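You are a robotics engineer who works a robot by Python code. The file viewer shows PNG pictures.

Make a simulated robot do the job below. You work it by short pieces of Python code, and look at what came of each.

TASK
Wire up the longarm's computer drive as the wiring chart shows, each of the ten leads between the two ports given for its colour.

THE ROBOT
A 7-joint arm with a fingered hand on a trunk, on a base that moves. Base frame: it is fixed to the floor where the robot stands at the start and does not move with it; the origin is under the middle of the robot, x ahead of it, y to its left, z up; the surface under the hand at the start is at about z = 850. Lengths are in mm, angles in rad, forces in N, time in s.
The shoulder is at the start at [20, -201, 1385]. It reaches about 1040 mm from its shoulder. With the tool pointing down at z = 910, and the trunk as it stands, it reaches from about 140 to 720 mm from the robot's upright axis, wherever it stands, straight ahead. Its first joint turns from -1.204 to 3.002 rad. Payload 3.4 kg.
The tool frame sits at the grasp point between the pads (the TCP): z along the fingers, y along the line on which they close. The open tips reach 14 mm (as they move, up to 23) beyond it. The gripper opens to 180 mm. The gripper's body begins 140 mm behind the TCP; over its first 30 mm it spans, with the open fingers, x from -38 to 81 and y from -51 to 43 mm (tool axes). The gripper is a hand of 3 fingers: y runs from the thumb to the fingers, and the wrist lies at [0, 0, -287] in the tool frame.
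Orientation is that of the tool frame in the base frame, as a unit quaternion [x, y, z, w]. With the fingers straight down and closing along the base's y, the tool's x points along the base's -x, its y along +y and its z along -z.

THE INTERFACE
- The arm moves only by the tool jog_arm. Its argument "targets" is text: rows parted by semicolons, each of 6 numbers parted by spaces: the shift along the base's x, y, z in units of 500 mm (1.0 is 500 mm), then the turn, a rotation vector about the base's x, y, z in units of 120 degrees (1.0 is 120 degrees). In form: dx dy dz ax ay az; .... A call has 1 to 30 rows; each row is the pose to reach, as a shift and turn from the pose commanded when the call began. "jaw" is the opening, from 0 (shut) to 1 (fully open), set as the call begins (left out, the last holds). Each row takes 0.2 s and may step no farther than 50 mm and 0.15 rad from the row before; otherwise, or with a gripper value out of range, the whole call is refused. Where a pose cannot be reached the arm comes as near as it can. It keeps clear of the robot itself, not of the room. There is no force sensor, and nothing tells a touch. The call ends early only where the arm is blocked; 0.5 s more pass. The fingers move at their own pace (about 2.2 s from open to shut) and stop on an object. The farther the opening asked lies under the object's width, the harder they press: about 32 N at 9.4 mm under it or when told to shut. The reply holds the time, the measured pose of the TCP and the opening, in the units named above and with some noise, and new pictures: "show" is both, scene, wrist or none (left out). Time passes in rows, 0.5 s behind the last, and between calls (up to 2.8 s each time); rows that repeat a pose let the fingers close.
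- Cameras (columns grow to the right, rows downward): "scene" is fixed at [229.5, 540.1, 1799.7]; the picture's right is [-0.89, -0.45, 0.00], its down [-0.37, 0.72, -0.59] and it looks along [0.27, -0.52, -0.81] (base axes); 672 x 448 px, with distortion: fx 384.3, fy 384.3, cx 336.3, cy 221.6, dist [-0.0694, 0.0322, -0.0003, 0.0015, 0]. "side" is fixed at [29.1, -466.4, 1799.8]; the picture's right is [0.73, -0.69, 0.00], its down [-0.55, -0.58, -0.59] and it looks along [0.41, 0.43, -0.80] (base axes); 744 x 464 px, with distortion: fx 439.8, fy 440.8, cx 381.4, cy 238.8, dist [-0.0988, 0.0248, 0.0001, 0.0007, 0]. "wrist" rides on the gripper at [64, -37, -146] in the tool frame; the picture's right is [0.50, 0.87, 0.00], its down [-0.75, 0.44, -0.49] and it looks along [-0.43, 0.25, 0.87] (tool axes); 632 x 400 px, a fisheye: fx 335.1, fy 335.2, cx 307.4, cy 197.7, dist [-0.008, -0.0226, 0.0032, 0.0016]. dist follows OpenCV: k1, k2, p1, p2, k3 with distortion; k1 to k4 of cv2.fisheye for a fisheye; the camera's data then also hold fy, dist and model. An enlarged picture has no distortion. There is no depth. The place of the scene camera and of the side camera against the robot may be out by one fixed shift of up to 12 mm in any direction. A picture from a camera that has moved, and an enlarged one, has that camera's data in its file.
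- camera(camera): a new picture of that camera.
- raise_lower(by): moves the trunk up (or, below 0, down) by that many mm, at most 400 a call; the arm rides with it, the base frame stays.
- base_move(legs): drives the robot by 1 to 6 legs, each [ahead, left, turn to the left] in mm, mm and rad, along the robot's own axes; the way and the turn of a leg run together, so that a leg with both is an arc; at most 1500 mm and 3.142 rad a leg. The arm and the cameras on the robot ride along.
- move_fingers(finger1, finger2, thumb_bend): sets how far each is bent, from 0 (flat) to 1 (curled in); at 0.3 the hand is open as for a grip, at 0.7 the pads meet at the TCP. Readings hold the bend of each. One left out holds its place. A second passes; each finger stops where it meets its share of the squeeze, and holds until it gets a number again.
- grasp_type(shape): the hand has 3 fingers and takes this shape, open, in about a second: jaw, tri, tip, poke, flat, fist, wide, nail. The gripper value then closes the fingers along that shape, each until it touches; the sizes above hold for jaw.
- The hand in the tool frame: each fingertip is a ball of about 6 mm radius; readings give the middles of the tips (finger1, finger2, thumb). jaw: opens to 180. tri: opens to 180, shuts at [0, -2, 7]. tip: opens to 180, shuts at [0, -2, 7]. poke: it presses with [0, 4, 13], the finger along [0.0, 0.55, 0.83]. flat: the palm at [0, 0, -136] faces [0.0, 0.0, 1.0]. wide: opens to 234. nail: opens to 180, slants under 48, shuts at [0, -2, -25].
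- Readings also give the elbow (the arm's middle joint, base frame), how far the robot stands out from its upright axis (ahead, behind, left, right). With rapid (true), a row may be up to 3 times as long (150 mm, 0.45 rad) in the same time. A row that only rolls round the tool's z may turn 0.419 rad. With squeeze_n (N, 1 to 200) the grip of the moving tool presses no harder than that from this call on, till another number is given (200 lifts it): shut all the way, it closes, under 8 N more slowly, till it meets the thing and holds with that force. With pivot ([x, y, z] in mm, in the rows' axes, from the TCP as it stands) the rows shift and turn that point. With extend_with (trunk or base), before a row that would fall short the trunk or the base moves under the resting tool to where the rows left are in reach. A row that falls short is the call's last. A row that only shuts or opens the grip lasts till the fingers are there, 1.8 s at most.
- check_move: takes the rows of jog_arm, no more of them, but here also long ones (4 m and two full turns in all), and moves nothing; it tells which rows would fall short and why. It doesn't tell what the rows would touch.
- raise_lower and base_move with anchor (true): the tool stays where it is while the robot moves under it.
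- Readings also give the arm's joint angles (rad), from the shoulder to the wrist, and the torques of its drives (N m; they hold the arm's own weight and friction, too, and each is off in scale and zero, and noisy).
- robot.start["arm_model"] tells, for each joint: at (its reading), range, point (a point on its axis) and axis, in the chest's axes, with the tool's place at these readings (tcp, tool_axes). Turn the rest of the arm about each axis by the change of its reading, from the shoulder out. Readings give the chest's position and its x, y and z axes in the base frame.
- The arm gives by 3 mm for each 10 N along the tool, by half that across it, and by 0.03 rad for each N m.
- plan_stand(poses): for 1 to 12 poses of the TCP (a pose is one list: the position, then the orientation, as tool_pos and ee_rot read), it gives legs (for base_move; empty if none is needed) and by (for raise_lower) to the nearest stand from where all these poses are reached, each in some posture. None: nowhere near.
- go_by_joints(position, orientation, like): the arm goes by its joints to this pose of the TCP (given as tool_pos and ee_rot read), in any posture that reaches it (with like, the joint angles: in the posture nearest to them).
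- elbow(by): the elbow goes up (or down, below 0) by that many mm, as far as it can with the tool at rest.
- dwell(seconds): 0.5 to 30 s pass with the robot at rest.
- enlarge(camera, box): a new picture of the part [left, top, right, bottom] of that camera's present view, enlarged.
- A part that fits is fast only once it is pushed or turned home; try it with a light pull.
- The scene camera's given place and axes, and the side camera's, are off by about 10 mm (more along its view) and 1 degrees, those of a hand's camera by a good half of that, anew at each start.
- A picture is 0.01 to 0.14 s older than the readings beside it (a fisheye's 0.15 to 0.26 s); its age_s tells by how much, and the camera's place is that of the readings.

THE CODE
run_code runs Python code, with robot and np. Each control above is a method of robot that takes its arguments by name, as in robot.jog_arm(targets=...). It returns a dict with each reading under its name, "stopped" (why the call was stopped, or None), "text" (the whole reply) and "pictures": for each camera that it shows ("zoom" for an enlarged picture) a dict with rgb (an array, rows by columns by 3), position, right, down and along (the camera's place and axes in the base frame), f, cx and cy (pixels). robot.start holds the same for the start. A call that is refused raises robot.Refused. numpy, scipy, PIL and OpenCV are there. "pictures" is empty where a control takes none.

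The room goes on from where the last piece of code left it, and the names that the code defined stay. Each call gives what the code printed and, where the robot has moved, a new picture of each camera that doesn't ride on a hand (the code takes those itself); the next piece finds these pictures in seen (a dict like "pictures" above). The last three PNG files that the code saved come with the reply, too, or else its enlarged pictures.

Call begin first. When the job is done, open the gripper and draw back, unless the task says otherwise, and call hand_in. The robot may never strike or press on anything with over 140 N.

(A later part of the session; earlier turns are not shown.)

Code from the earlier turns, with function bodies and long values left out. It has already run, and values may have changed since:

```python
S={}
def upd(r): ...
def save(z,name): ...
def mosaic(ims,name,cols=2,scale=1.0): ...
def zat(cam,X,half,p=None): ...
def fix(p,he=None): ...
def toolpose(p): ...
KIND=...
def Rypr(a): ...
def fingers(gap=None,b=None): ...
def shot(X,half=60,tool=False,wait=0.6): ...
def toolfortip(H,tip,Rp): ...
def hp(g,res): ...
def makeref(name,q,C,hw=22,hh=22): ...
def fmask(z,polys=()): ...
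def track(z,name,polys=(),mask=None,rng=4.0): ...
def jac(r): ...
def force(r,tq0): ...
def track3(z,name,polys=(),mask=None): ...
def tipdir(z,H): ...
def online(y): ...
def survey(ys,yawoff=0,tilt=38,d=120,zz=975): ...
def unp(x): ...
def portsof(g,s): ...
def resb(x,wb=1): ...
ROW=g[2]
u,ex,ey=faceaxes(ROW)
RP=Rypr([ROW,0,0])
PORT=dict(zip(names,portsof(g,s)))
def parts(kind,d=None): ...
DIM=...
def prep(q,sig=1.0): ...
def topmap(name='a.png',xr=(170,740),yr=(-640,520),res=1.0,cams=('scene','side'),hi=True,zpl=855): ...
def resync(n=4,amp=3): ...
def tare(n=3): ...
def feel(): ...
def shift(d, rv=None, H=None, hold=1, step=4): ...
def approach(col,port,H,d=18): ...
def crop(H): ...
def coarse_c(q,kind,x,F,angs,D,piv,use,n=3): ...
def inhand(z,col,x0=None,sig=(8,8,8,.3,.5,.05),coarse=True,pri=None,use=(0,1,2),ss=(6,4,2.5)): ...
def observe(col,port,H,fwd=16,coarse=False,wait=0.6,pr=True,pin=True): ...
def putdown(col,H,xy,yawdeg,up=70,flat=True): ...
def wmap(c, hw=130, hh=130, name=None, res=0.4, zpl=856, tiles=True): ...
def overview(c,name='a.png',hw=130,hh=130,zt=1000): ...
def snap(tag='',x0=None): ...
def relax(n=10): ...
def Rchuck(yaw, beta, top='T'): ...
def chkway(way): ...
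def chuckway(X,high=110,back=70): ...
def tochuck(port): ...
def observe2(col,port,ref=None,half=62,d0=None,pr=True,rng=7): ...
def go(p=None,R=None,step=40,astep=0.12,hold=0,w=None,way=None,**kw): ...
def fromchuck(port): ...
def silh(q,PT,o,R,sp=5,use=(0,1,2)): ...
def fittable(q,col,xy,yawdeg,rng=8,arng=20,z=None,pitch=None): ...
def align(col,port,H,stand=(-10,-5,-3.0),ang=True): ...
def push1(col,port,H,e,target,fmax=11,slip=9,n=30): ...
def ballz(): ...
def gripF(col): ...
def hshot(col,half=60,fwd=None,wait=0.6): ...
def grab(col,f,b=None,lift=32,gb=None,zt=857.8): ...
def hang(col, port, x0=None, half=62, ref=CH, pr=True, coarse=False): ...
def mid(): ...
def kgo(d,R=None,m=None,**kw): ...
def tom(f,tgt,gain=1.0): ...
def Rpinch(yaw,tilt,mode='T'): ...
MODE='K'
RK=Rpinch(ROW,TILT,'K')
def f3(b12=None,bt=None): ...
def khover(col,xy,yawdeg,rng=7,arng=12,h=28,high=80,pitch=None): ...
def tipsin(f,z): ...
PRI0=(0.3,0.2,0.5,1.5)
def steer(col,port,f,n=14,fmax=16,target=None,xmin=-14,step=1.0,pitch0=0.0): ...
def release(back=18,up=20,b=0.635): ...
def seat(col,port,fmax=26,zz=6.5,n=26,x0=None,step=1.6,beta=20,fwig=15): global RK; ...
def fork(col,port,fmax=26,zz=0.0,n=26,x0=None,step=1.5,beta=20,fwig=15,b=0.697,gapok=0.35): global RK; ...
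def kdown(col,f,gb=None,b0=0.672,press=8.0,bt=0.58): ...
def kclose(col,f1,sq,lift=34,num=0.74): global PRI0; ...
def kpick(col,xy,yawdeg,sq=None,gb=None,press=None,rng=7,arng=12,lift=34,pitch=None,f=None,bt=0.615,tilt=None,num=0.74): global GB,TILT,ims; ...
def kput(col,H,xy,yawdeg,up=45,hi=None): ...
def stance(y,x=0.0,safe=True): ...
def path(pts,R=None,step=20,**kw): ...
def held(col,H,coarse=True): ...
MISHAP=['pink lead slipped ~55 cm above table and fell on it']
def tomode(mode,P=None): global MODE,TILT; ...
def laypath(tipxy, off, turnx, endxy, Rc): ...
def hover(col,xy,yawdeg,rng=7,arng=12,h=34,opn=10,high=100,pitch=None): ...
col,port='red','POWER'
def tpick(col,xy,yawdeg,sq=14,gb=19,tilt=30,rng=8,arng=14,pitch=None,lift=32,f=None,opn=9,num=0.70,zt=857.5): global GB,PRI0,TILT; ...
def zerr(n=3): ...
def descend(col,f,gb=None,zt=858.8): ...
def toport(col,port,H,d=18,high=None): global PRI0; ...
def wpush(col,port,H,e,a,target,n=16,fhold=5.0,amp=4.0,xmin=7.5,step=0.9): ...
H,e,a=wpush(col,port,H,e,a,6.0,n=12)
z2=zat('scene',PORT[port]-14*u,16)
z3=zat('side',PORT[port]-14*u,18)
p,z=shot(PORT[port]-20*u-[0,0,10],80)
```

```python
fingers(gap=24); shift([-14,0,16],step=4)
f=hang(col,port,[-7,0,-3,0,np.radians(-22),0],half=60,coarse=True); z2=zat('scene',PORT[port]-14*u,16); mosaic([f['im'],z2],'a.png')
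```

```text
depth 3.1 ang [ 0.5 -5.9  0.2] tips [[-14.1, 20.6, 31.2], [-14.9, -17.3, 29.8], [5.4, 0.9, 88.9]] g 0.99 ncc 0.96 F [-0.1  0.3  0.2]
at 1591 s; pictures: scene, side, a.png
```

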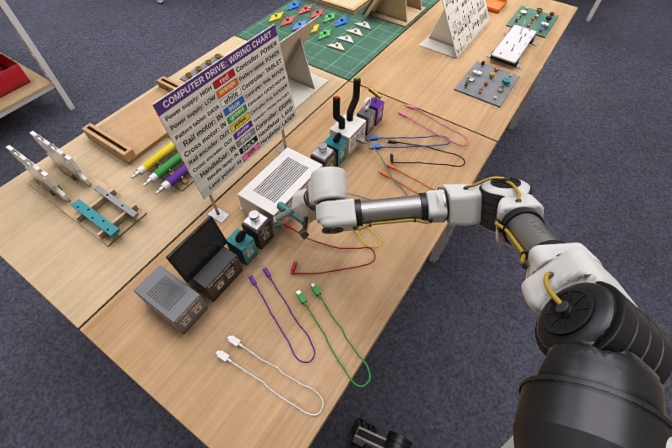

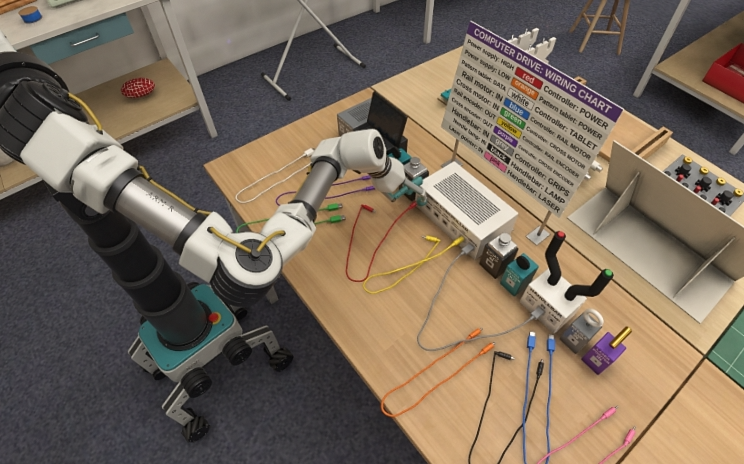

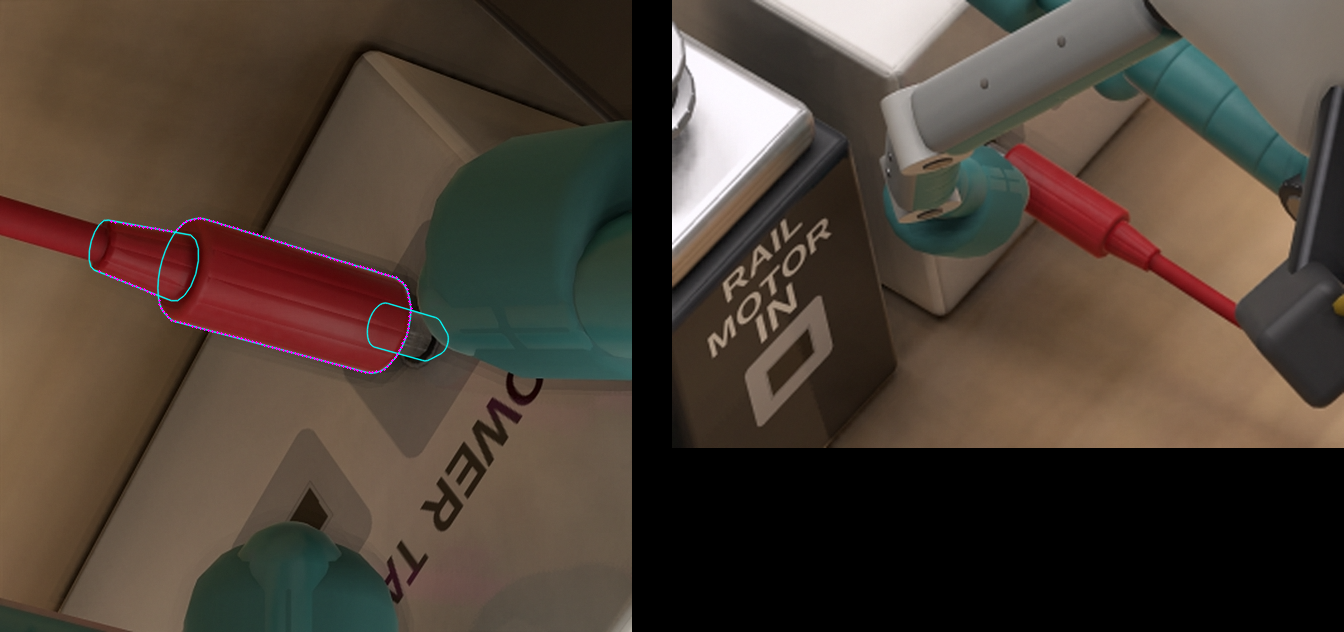

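```python
CH=np.array([0,0,7.])
def chuckin(col,port,x0=None,beta=18,xg=-22.5):
    global RK
    x0=np.array(S['hx'] if x0 is None else x0,float); RK=Rpinch(ROW,np.radians(90-beta),'K')
    if MODE=='T':
        shift([-25,0,30],step=10); tomode('K',PORT[port]-95*u+[0,0,105])
    f3(0.635,0.60); pp=lambda x,d:x[:3]+Rypr(x[3:]).apply(d)
    kgo(pp(x0,[-48,0,45]),m=CH,step=25); kgo(pp(x0,[-44,0,18]),m=CH,step=10,hold=1); resync()
    f=hang(col,port,x0,half=60,coarse=True)
    def to(f,d,g=1.0):
        tp,tR=toolpose(f['z']); return shift(g*RP.inv().apply(f['o']+f['R'].apply(d)-(tp+tR.apply(CH))))
    to(f,[-38,0,1]); f=hang(col,port,half=60); to(f,[xg,0,0]); f=hang(col,port,half=60); to(f,[xg,0,0],0.6); f=hang(col,port,half=60); tare(2)
    return f
f=chuckin(col,port); save(f['im'],'a.png')
```

```text
depth 3.3 ang [ 1.1 -7.   0.1] tips [[-45.8, -17.6, 9.3], [-46.6, 19.6, 10.0], [-30.2, 0.3, 44.9]] g 0.99 ncc 0.85 F [-6.6 -6.  -0.5]
depth 3.2 ang [ 1.  -6.7  0.2] tips [[-42.2, -18.5, -9.6], [-43.0, 18.8, -9.0], [-26.7, -0.5, 26.0]] g 0.97 ncc 0.86 F [-6.8 -6.2 -0.1]
depth 3.1 ang [ 1.2 -6.6  0.2] tips [[-27.2, -18.4, -10.7], [-27.9, 18.8, -10.1], [-11.7, -0.4, 25.0]] g 0.98 ncc 0.71 F [-5.8 -5.7  0. ]
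depth 3.1 ang [ 1.3 -6.4  0.3] tips [[-26.5, -18.4, -10.0], [-27.1, 18.9, -9.4], [-11.1, -0.4, 25.7]] g 0.96 ncc 0.77 F [-5.4 -5.7 -0.5]
at 1614 s; pictures: scene, side, a.png
```

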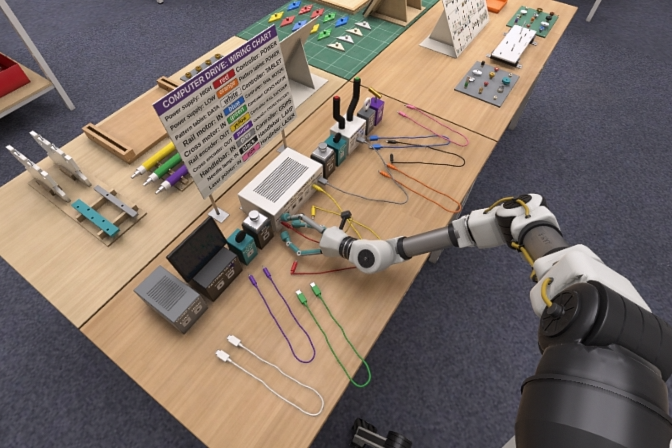

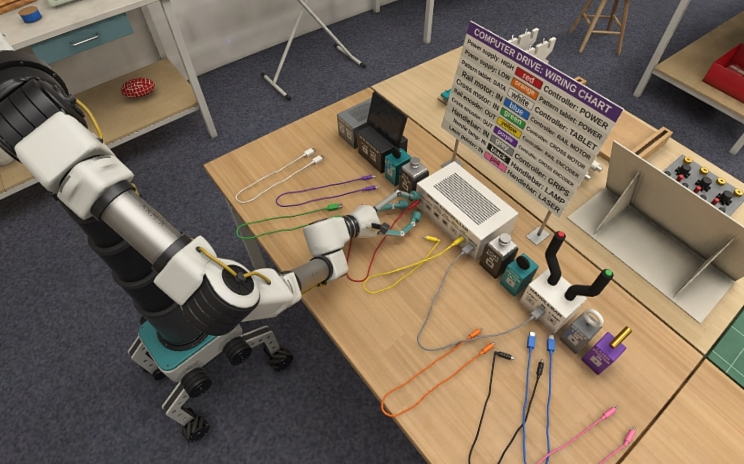

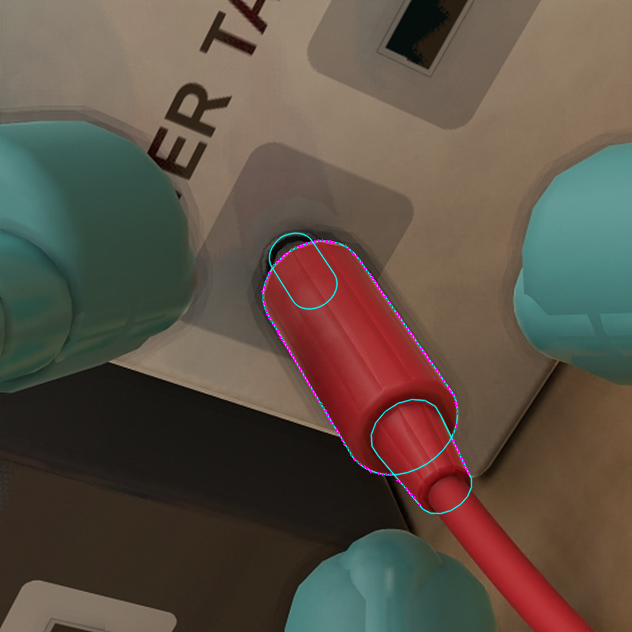

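```python
def chpos(col,port,wait=0.5):
    p,z=shot(PORT[port]-16*u,60,wait=wait); l=DIM[KIND[col]]['l']
    X,sc,vis=track3(z,port,silh(fix(z),parts(KIND[col]),PORT[port]+RP.apply([-3,0,0]),RP)[3]); tp,tR=toolpose(z)
    if sc<0.6 and 'X' in S: X=S['X']
    return RP.inv().apply(tp+tR.apply(CH)-X),z,sc
def chuckpush(col,port,f,fmax=22,sq=26,n=26,fwig=8,amp=1.3,step=1.3):
    l=DIM[KIND[col]]['l']; S['X']=f['X']; ims=[]; gap0=l-f['depth']
    f3(0.66,0.665); go(hold=1,squeeze_n=sq); f3(0.74,0.74); upd(robot.dwell(seconds=0.6)); print('grip',S['last']['fingertips'],np.round(feel(),1))
    m,z,sc=chpos(col,port); m0=m.copy(); ims.append(z['rgb'][100:560,100:560]); W=[(1,0),(-1,0),(0,1),(0,-1)]; s=''; k=0; F=feel(); best=-99; stall=0
    for i in range(n):
        w=np.array(W[k%4])*amp*(F[0]>fwig); k+=F[0]>fwig
        shift([step if (i>0 and F[0]<fmax) else 0.2,np.clip(w[0]-m[1],-2,2),np.clip(w[1]-m[2],-2,2)]); m,z,sc=chpos(col,port); F=feel()
        s+=' [%.1f %.1f %.1f|%.0f]'%(m[0]-m0[0],m[1],m[2],F[0]); adv=m[0]-m0[0]
        if F[0]>fmax-2: stall+=1
        if stall>=4 or adv>gap0+8: break
    print('gap0 %.1f'%gap0,s); ims.append(z['rgb'][100:560,100:560]); print(S['last']['fingertips'])
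    shift([0,-m[1],-m[2]]); relax(16); f3(0.635,0.60); shift([-14,0,5]); f=hang(col,port,[0,0,0,0,0,0],half=58,coarse=True); f['gap']=l-f['depth']; print('GAP %.1f'%f['gap']); ims.append(f['im'][100:560,100:560])
    mosaic(ims,'a.png',cols=3); return f
f=chuckpush(col,port,f)
```

```text
grip [[9.4, 5.6, 6.4], [-9.1, 5.3, 5.9], [0.3, -9.3, 7.6]] [ 1.3 -0.2 -3.1]
off [-8.31 -2.87 11.07] [-0.   -0.02 -0.  ]
gap0 6.2  [0.1 -0.0 -1.2|0] [0.5 0.2 -0.1|2] [1.0 -0.0 0.1|5] [1.2 -0.1 0.1|7] [1.5 -0.3 0.0|8] [2.2 0.6 0.0|11] [2.7 -0.1 0.0|12] [3.4 0.1 0.8|13] [4.2 0.0 0.1|17] [4.9 0.6 0.2|18] [5.7 -0.1 0.3|19] [12.1 -0.6 4.0|10] [12.5 -0.8 3.8|11] [13.3 -0.3 3.0|13] [13.5 -0.4 2.6|14] [13.8 -0.4 2.1|17] [14.1 -0.3 1.5|18] [14.6 0.0 1.3|20]
[[7.1, -1.7, 3.3], [-7.6, -1.3, 3.6], [-0.5, -1.7, 3.9]]
off [-8.11 -2.94 12.36] [-0.01 -0.02 -0.  ]
depth 5.8 ang [-1.9 -8.3  0. ] tips [[-39.4, -16.8, -11.9], [-39.8, 22.2, -11.7], [-22.0, 2.7, 23.4]] g 0.61 ncc 0.90 F [ 0.1 -0.   0. ]
GAP 3.4
at 1644 s; pictures: scene, side, a.png
```

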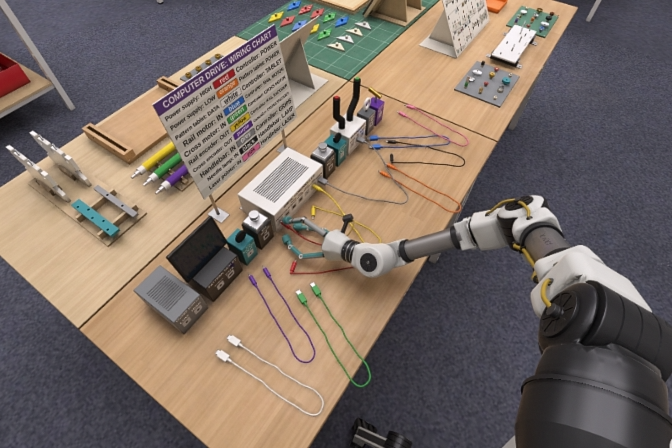

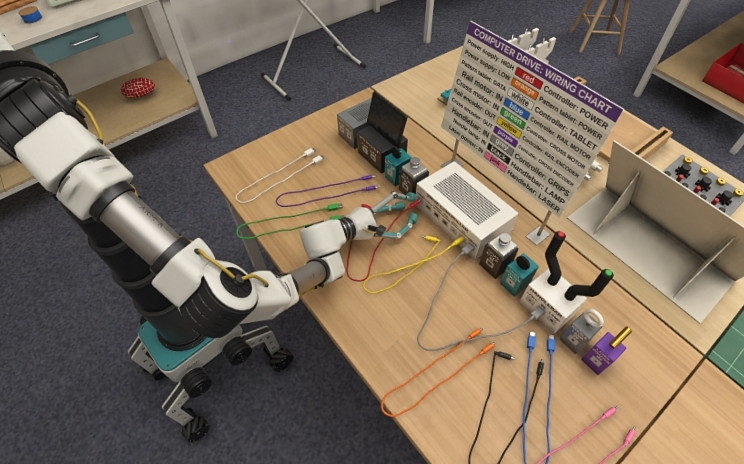

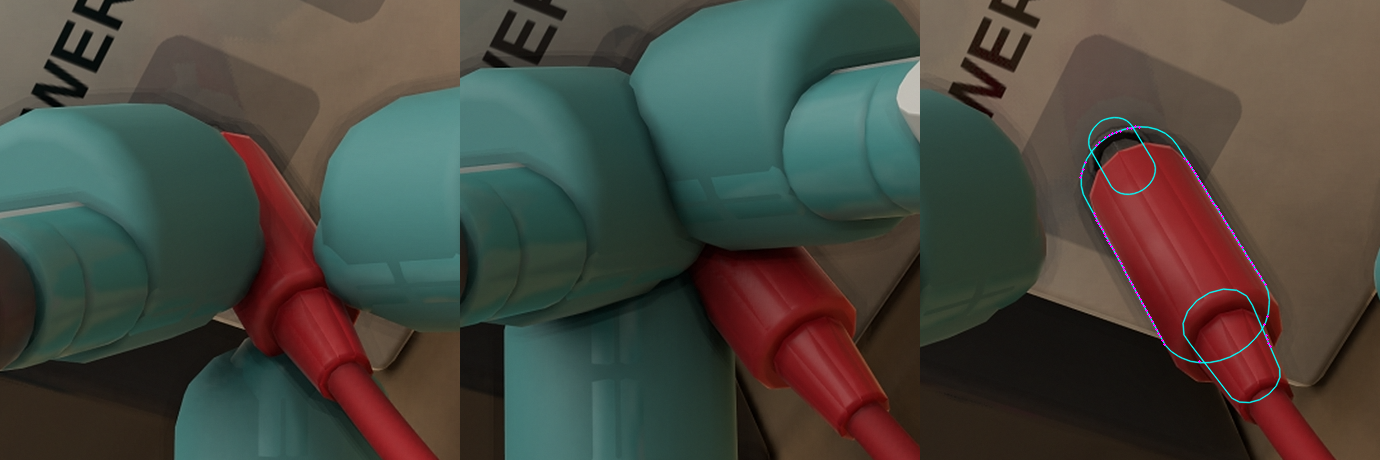

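```python
shift([-6,0,10]); f=hang(col,port,[-6,0,-0.8,0,np.radians(-8),0],half=50,coarse=True)
z2=zat('scene',PORT[port]-12*u,14); z3=zat('side',PORT[port]-12*u,16); mosaic([f['im'],f['z'],z2,z3],'a.png')
```

```text
depth 2.4 ang [-1.8 -8.2 -0. ] tips [[-39.4, -17.7, -1.5], [-39.8, 21.3, -1.3], [-22.1, 1.7, 33.9]] g 0.95 ncc 0.82 F [-0.7 -0.   0.2]
at 1646 s; pictures: scene, side, a.png
```

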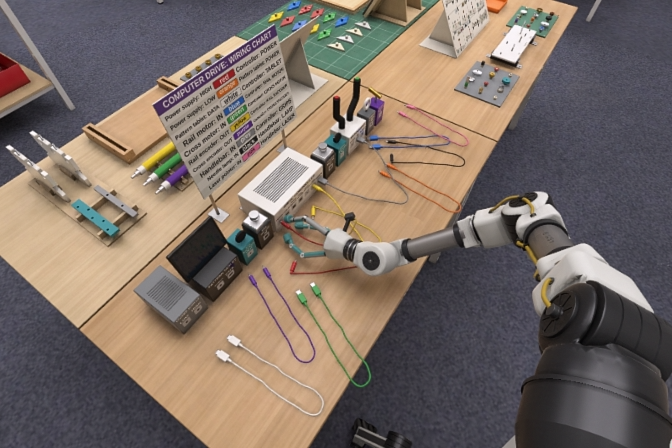

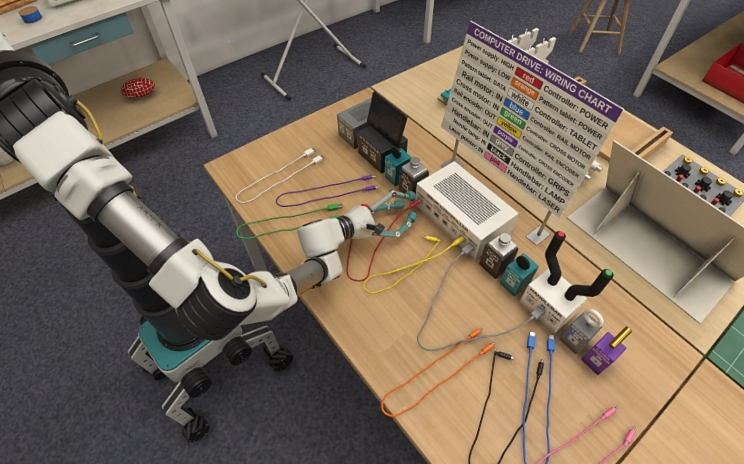

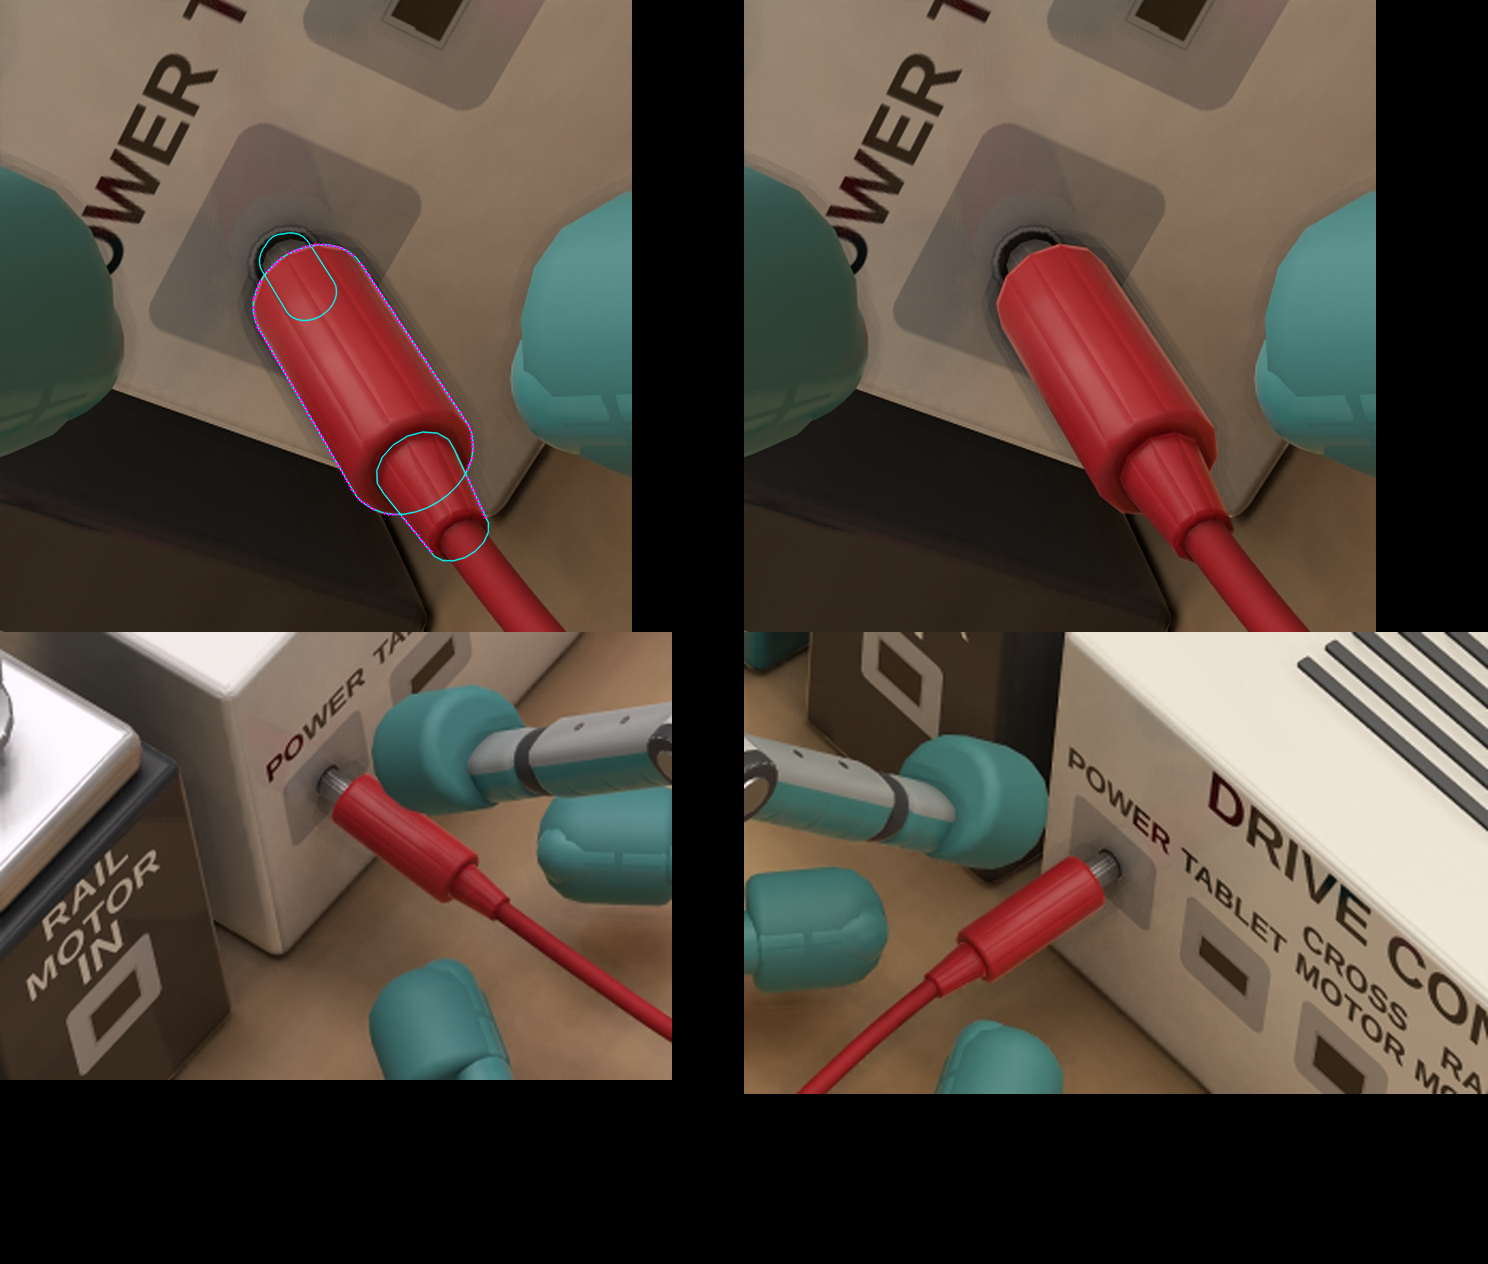

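```python
def vpush(col,port,fmax=24,zz=3.5,n=30,x0=None,step=1.3,beta=20,fwig=9,b=0.705,amp=1.6,gapok=0.35,pr=True):
    global RK
    ims=[]; x0=np.array(S['hx'] if x0 is None else x0,float); RK=Rpinch(ROW,np.radians(90-beta),'K'); l=DIM[KIND[col]]['l']; pp=lambda x,d:x[:3]+Rypr(x[3:]).apply(d)
    if MODE=='T': shift([-25,0,30],step=10); tomode('K',PORT[port]-95*u+[0,0,105])
    m12=np.array([0,3.7,7.]); f3(0.63,0.59)
    if RP.inv().apply(S['p']-PORT[port])[2]>50: kgo(pp(x0,[-48,0,40]),m=m12,step=25)
    kgo(pp(x0,[-42,0,zz+9]),m=m12,step=10,hold=1); resync()
    f=hang(col,port,x0,half=58,coarse=True); ims.append(f['im'][100:560,100:560]); S['X']=f['X']; go(hold=1,squeeze_n=26); f3(b)
    def pos(f): tp,tR=toolpose(f['z']); return RP.inv().apply(tp+tR.apply(m12)-f['X'])
    t=pp(f['x'],[-37.5,0,zz+1]); shift(t-pos(f)); tare(2); W=[(1,0),(-1,0),(0,0.7),(0,-0.7)]; k=0; hit=0; s=''; tail=t[1:]-[0,zz+1]; w=np.zeros(2); d0=f['depth']
    for i in range(n):
        f=hang(col,port,half=58,coarse=True,pr=False); F=f['F']; m=pos(f); rel=m[0]-(f['depth']-l); s+=' [d%.1f a%.0f,%.0f m%.1f,%.1f,%.1f F%.0f,%.0f g%.1f]'%(f['depth'],*f['ang'][:2],*m,F[0],F[2],f['good'])
        if (f['depth']>l-gapok or m[0]>-32.3) and F[0]>14: hit+=1
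        if F[0]>fmax or m[0]>-29 or hit>=3 or rel>-27: break
        if F[0]>2.5: tail*=0.5
        w2=np.array(W[k%4])*amp*(F[0]>fwig); k+=F[0]>fwig; d=np.clip(0.6*(tail+[0,zz]-(m[1:]-0.4*w)),-1,1)
        shift([step,*(d+w2-w)]); w=w2
    if pr: print(s)
    ims.append(f['im'][100:560,100:560]); print(S['last']['fingertips'][:2])
    if w.any(): shift([0,*-w])
    relax(16); shift([-4,0,3]); f3(0.63); shift([-6,0,6]); x=S['hx'].copy(); x[1:5]*=0.5; f=hang(col,port,x,half=55,coarse=True); ims.append(f['im'][100:560,100:560]); f['gap']=l-f['depth']; print('GAP %.1f'%f['gap'])
    mosaic(ims,'a.png',cols=3); return f
f=vpush(col,port)
```

```text
depth 2.6 ang [-1.9 -8.5  0.3] tips [[-45.3, -18.9, 6.7], [-45.8, 20.1, 6.5], [-25.9, 0.0, 44.0]] g 1.00 ncc 0.85 F [-1.7 -0.   0.9]
 [d2.4 a-0,-9 m-44.3,1.2,-2.0 F0,0 g0.6] [d2.6 a-1,-11 m-43.5,1.2,-2.7 F3,-0 g0.6] [d2.6 a-1,-11 m-42.6,1.4,-2.0 F3,-0 g0.6] [d2.6 a-0,-11 m-40.9,1.0,-0.7 F1,-0 g0.5] [d2.7 a0,-11 m-39.8,0.7,0.5 F4,-0 g0.4] [d2.4 a1,-10 m-36.9,0.3,1.5 F-1,1 g0.5] [d1.9 a2,-14 m-36.1,0.4,2.1 F-0,0 g0.4] [d1.0 a1,-15 m-34.8,0.4,1.8 F-0,1 g0.4]
[[6.5, 3.5, 8.5], [-5.6, 2.6, 7.3]]
depth 1.4 ang [  0.3 -16.4  -0.5] tips [[-36.2, -19.6, 17.4], [-35.6, 17.8, 18.3], [-11.6, -1.4, 52.0]] g 0.84 ncc 0.83 F [-0.4  0.4  0.8]
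GAP 7.9
at 1668 s; pictures: scene, side, a.png
```

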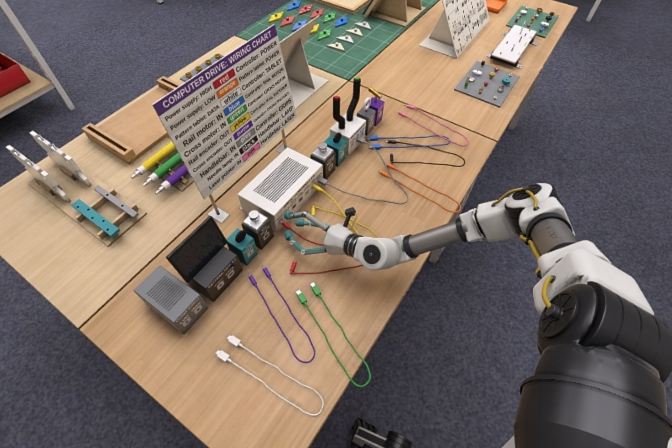

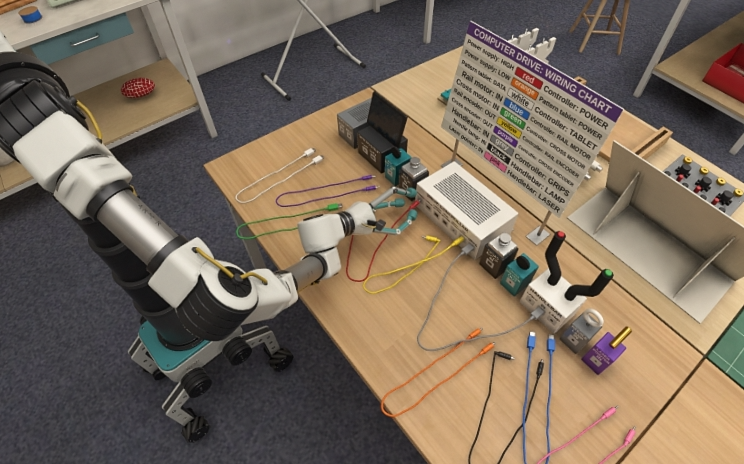

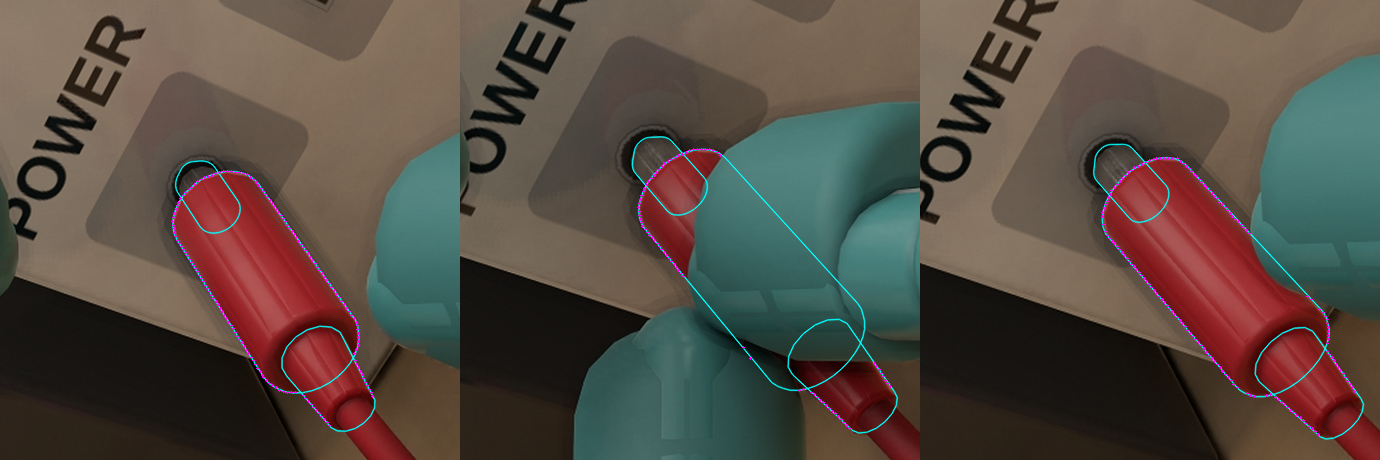

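```python
def vlift(col,port,x0=None,beta=18):
    global RK
    x0=np.array(S['hx'] if x0 is None else x0,float); RK=Rpinch(ROW,np.radians(90-beta),'K'); pp=lambda x,d:x[:3]+Rypr(x[3:]).apply(d); m12=np.array([0,8.8,7.])
    if MODE=='T': shift([-25,0,30],step=10); tomode('K',PORT[port]-95*u+[0,0,105])
    f3(0.65,0.59)
    if RP.inv().apply(S['p']-PORT[port])[2]>50: kgo(pp(x0,[-46,0,40]),m=m12,step=25)
    kgo(pp(x0,[-41,0,16]),m=m12,step=10,hold=1); resync(); f=hang(col,port,x0,half=58,coarse=True)
    def to(f,d,m):
        tp,tR=toolpose(f['z']); return shift(RP.inv().apply(f['o']+f['R'].apply(d)-(tp+tR.apply(m))))
    to(f,[-39,0,2],m12); f=hang(col,port,half=58); to(f,[-38.2,0,-10.5],m12); f=hang(col,port,half=58); tare(2)
    m12=np.array([0,4.5,7.]); f3(0.692); f=hang(col,port,half=58); to(f,[-35.6,0,-6.2],m12); f=hang(col,port,half=58)
    for i in range(9):
        tp,tR=toolpose(f['z']); m=f['R'].inv().apply(tp+tR.apply(m12)-f['o'])
        dz=np.clip(-np.radians(f['ang'][1]+1.5)*42,-1,2.4); dy=np.clip(np.radians(f['ang'][0])*42*0.6,-1,1)
        if dz<0.6: break
        to(f,[-34.9,m[1]+dy,m[2]+dz],m12); x=S['hx'].copy(); x[4]+=0.6*dz/42; x[2]+=0.6*dz/42*8; f=hang(col,port,x,half=58,coarse=True)
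    return f
f=vlift(col,port); save(f['im'],'a.png')
```

```text
depth 1.4 ang [  0.  -16.5  -0.3] tips [[-41.2, -16.0, 16.7], [-40.5, 14.0, 17.2], [-18.4, -1.3, 49.7]] g 0.77 ncc 0.81 F [-0.9  0.   0.9]
depth 1.3 ang [ -0.  -16.5  -0.5] tips [[-38.6, -15.5, 2.1], [-37.9, 14.5, 2.7], [-15.8, -0.8, 35.2]] g 0.95 ncc 0.81 F [-0.5 -0.1  0.7]
depth 1.1 ang [  0.1 -16.1  -0.5] tips [[-38.9, -15.3, -11.2], [-38.2, 14.7, -10.7], [-16.3, -0.7, 22.0]] g 0.97 ncc 0.90 F [-0.2 -0.1  0.6]
depth 1.1 ang [  0.2 -16.   -0.4] tips [[-35.6, -8.7, -7.6], [-36.7, 6.7, -8.1], [-16.3, -0.7, 22.0]] g 0.95 ncc 0.90 F [ 0.6 -0.1 -0.3]
depth 1.1 ang [  0.8 -16.   -0.5] tips [[-35.8, -8.6, -5.9], [-36.7, 6.8, -6.4], [-16.4, -0.7, 23.7]] g 0.95 ncc 0.86 F [ 1.7  0.3 -0.5]
depth 0.9 ang [  0.9 -12.2  -0.3] tips [[-33.5, -8.3, -6.3], [-34.3, 7.1, -7.0], [-16.1, -0.3, 24.5]] g 0.91 ncc 0.81 F [ 1.   0.1 -0.3]
depth 0.8 ang [-0.2 -9.2 -0.4] tips [[-33.9, -8.3, -6.3], [-35.0, 7.1, -6.9], [-18.3, -0.2, 25.4]] g 0.91 ncc 0.85 F [-0.2 -0.   0. ]
depth 0.9 ang [ 0.3 -6.6 -0.4] tips [[-34.2, -8.3, -6.1], [-35.2, 7.1, -6.8], [-20.0, -0.3, 26.2]] g 0.85 ncc 0.85 F [0.4 0.3 0.3]
depth 0.9 ang [-0.2 -3.2 -0.4] tips [[-33.9, -8.4, -5.8], [-34.9, 7.0, -6.6], [-21.6, -0.2, 27.3]] g 0.82 ncc 0.86 F [0.2 0.  0.2]
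depth 1.0 ang [-0.5 -2.2 -0.5] tips [[-34.7, -8.6, -5.5], [-35.8, 6.8, -6.2], [-23.1, -0.5, 27.9]] g 0.87 ncc 0.87 F [ 0.5  0.  -0.1]
at 1686 s; pictures: scene, side, a.png
```

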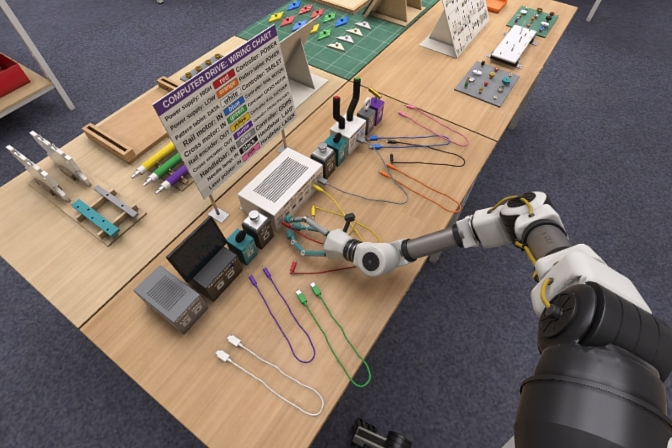

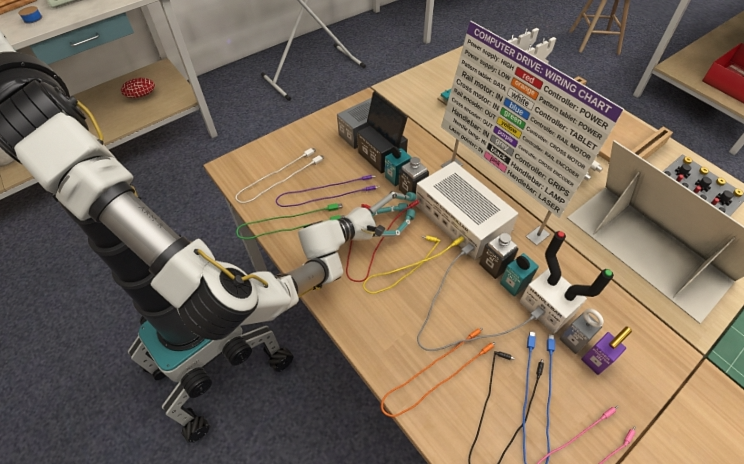

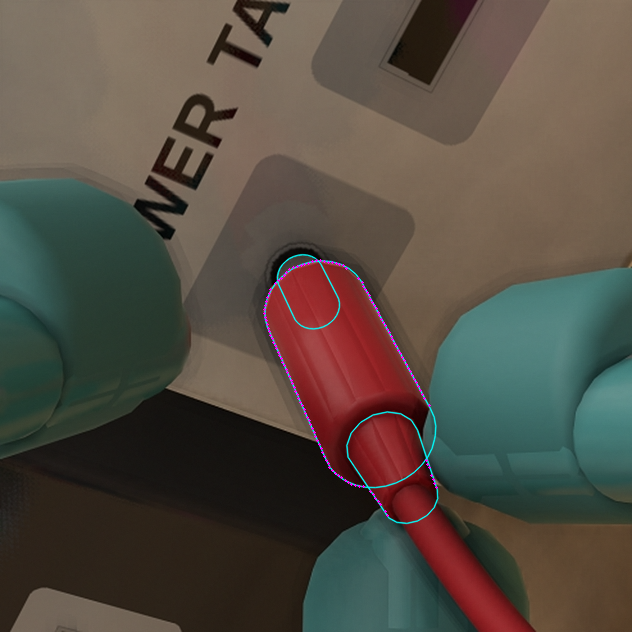

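```python
ims=[]
def hs(col,port,k=0.7,**kw):
    x=S['hx'].copy(); x[1:5]*=k; return hang(col,port,x,half=55,coarse=True,**kw)
shift([1.2,0,0]); f3(None,0.668); f=hs(col,port); ims.append(f['im'][100:560,100:560]); print(S['last']['fingertips'])
for i in range(5):
    shift([1,0,0]); f=hs(col,port)
    if f['F'][0]>3: break
ims.append(f['im'][100:560,100:560])
go(hold=1,squeeze_n=22); f3(0.74); upd(robot.dwell(seconds=0.5)); f=hs(col,port); ims.append(f['im'][100:560,100:560]); print(S['last']['fingertips'])
mosaic(ims,'a.png',cols=3)
```

```text
depth 0.9 ang [-0.3 -2.1 -0.5] tips [[-33.3, -8.5, -5.8], [-34.4, 6.9, -6.5], [-26.6, 0.6, 13.0]] g 0.53 ncc 0.98 F [ 1.4  0.2 -0. ]
[[8.9, 4.2, 7.4], [-6.5, 5.3, 6.8], [-0.3, -15.7, 7.3]]
depth 0.8 ang [-0.4 -1.9 -0.4] tips [[-31.6, -8.4, -6.1], [-32.7, 7.0, -6.8], [-25.0, 0.7, 12.7]] g 0.54 ncc 0.98 F [0.4 0.2 0.1]
depth 0.9 ang [-0.5 -2.  -0.4] tips [[-31.7, -8.5, -6.0], [-32.8, 6.9, -6.7], [-25.0, 0.7, 12.8]] g 0.55 ncc 0.98 F [0.4 0.1 0.1]
depth 0.8 ang [-1.2 -2.  -0.4] tips [[-30.3, -6.4, -6.0], [-30.3, 7.6, -5.4], [-24.2, 0.4, 12.7]] g 0.54 ncc 0.98 F [-0.1 -0.2  0.6]
depth 0.8 ang [-3.8  0.5 -0. ] tips [[-28.2, -16.1, -7.1], [-32.2, 2.0, -7.7], [-23.2, -2.0, 10.2]] g 0.40 ncc 0.98 F [ 1.7  0.3 -0.4]
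depth 4.6 ang [-1.7  0.7 -0. ] tips [[-32.6, -8.7, -8.2], [-31.0, 11.5, -10.6], [-26.7, -0.5, 10.0]] g 0.10 ncc 0.98 F [ 1.5  0.3 -0.3]
depth 3.2 ang [ 4.2  2.4 -0. ] tips [[-33.1, -0.4, -1.3], [-31.5, 8.2, -3.0], [-25.4, 2.7, 9.0]] g 0.10 ncc 0.98 F [ 1.1  0.1 -0.3]
[[4.0, -2.7, 2.9], [-4.7, -1.3, 4.4], [0.4, -14.7, 7.3]]
at 1697 s; pictures: scene, side, a.png
```

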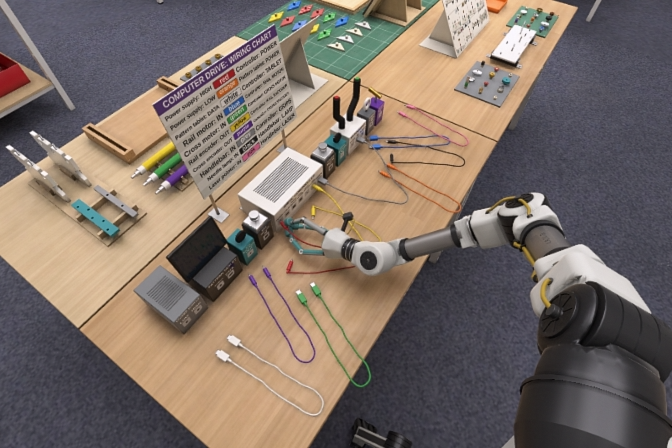

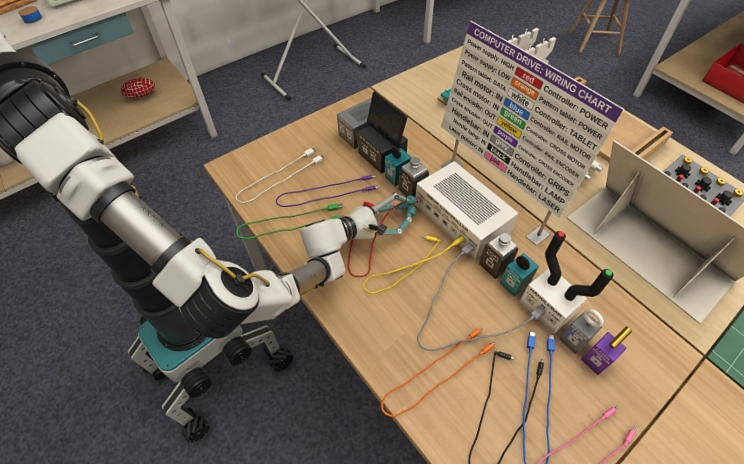

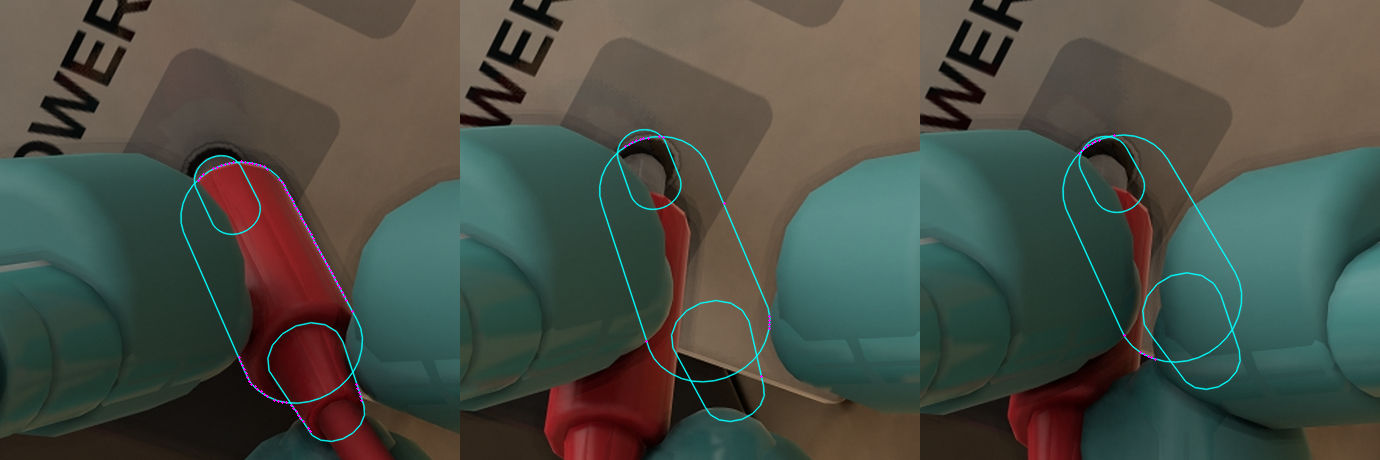

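```python
z2=zat('scene',PORT[port]-18*u,18); z3=zat('side',PORT[port]-18*u,20); p,z=shot(PORT[port]-20*u+[0,10,0],80)
mosaic([z2,z3,z],'a.png',cols=3,scale=0.75)
```

```text
at 1698 s; pictures: scene, side, a.png
```

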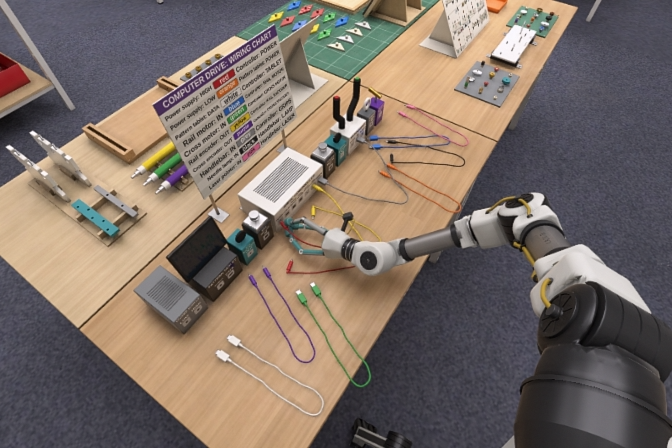

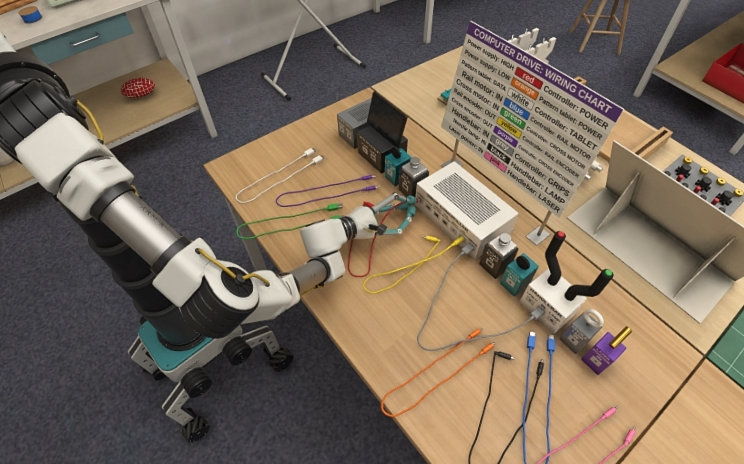

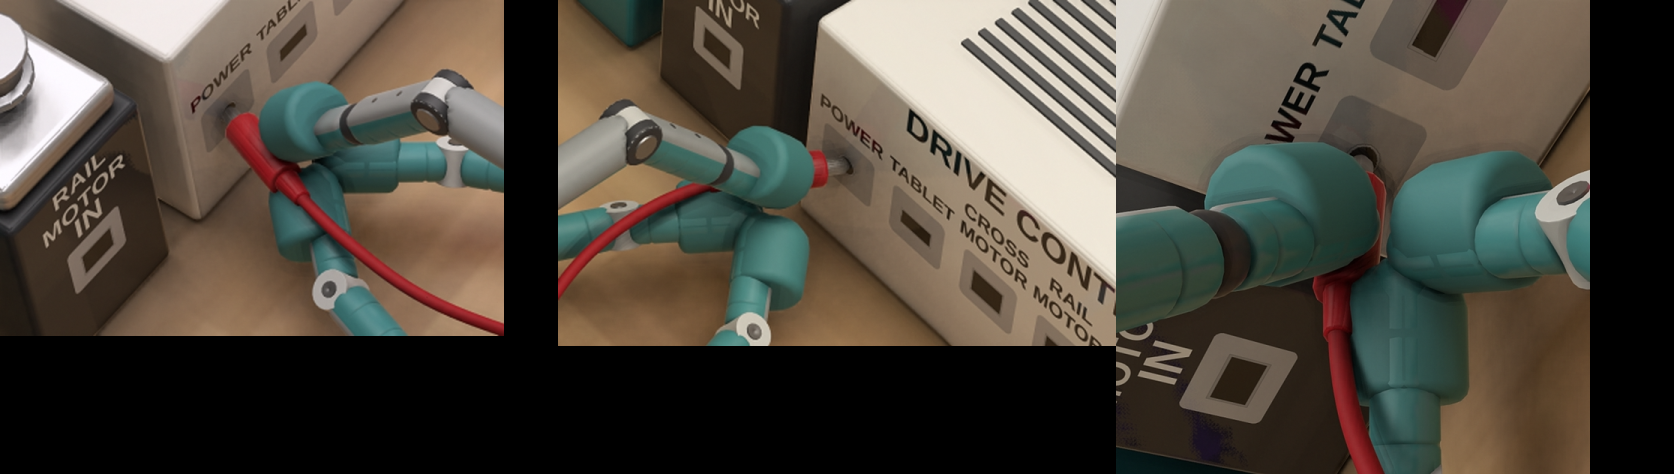

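```python
f3(None,0.59); shift([0,0,-5],step=2); f3(0.67); shift([-2,13,-5],step=2); f3(0.64)
f=hang(col,port,[-7.5,2,-2,np.radians(-14),np.radians(-16),0],half=62,coarse=True); z2=zat('scene',PORT[port]-18*u,18); mosaic([f['im'],z2],'a.png')
```

```text
depth -0.2 ang [-11.4 -15.8   0. ] tips [[-33.4, -11.1, -10.7], [-39.5, 23.1, -9.3], [-14.3, 8.1, 23.3]] g 0.09 ncc 0.93 F [-0.3  0.2  0.2]
at 1704 s; pictures: scene, side, a.png
```

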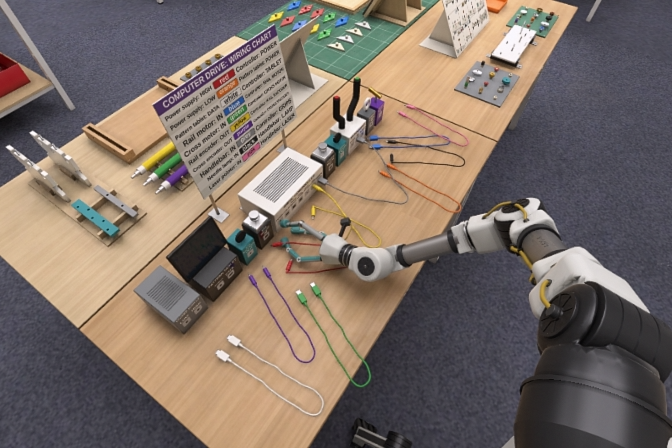

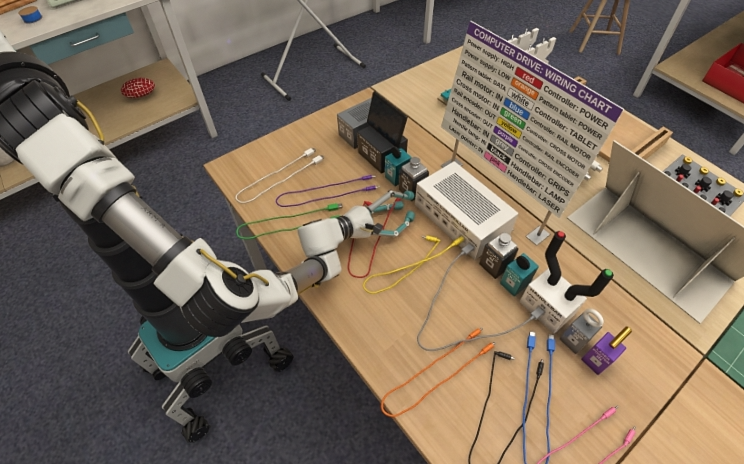

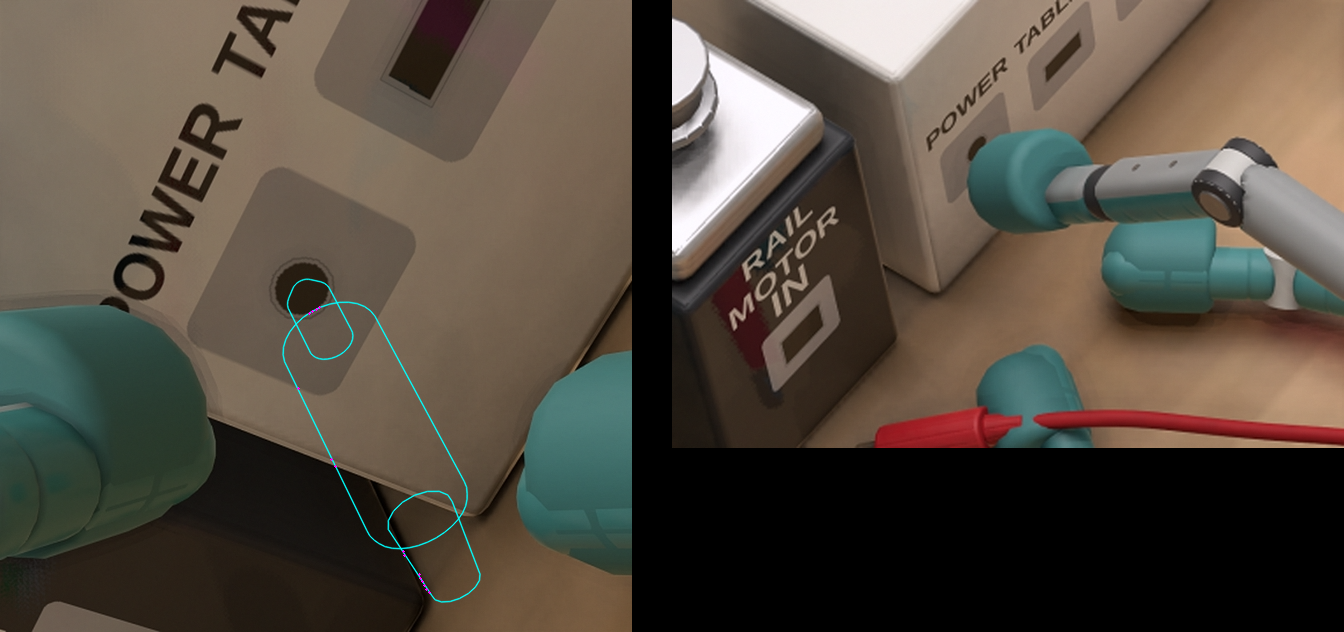

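```python
MISHAP.append('red plug fell out of POWER mouth ~4 cm')
shift([-12,-28,-6],step=3); f3(0.69); shift([-20,-12,0],step=4); shift([-10,0,60],step=10)
tomode('T',[550,-10,1000]); path([[520,-80,1050]],Rpinch(ROW,np.radians(30),'T'))
topmap('a.png',xr=(260,720),yr=(-160,300),res=0.6,cams=('scene',))
```

```text
at 1722 s; pictures: scene, side, a.png
```

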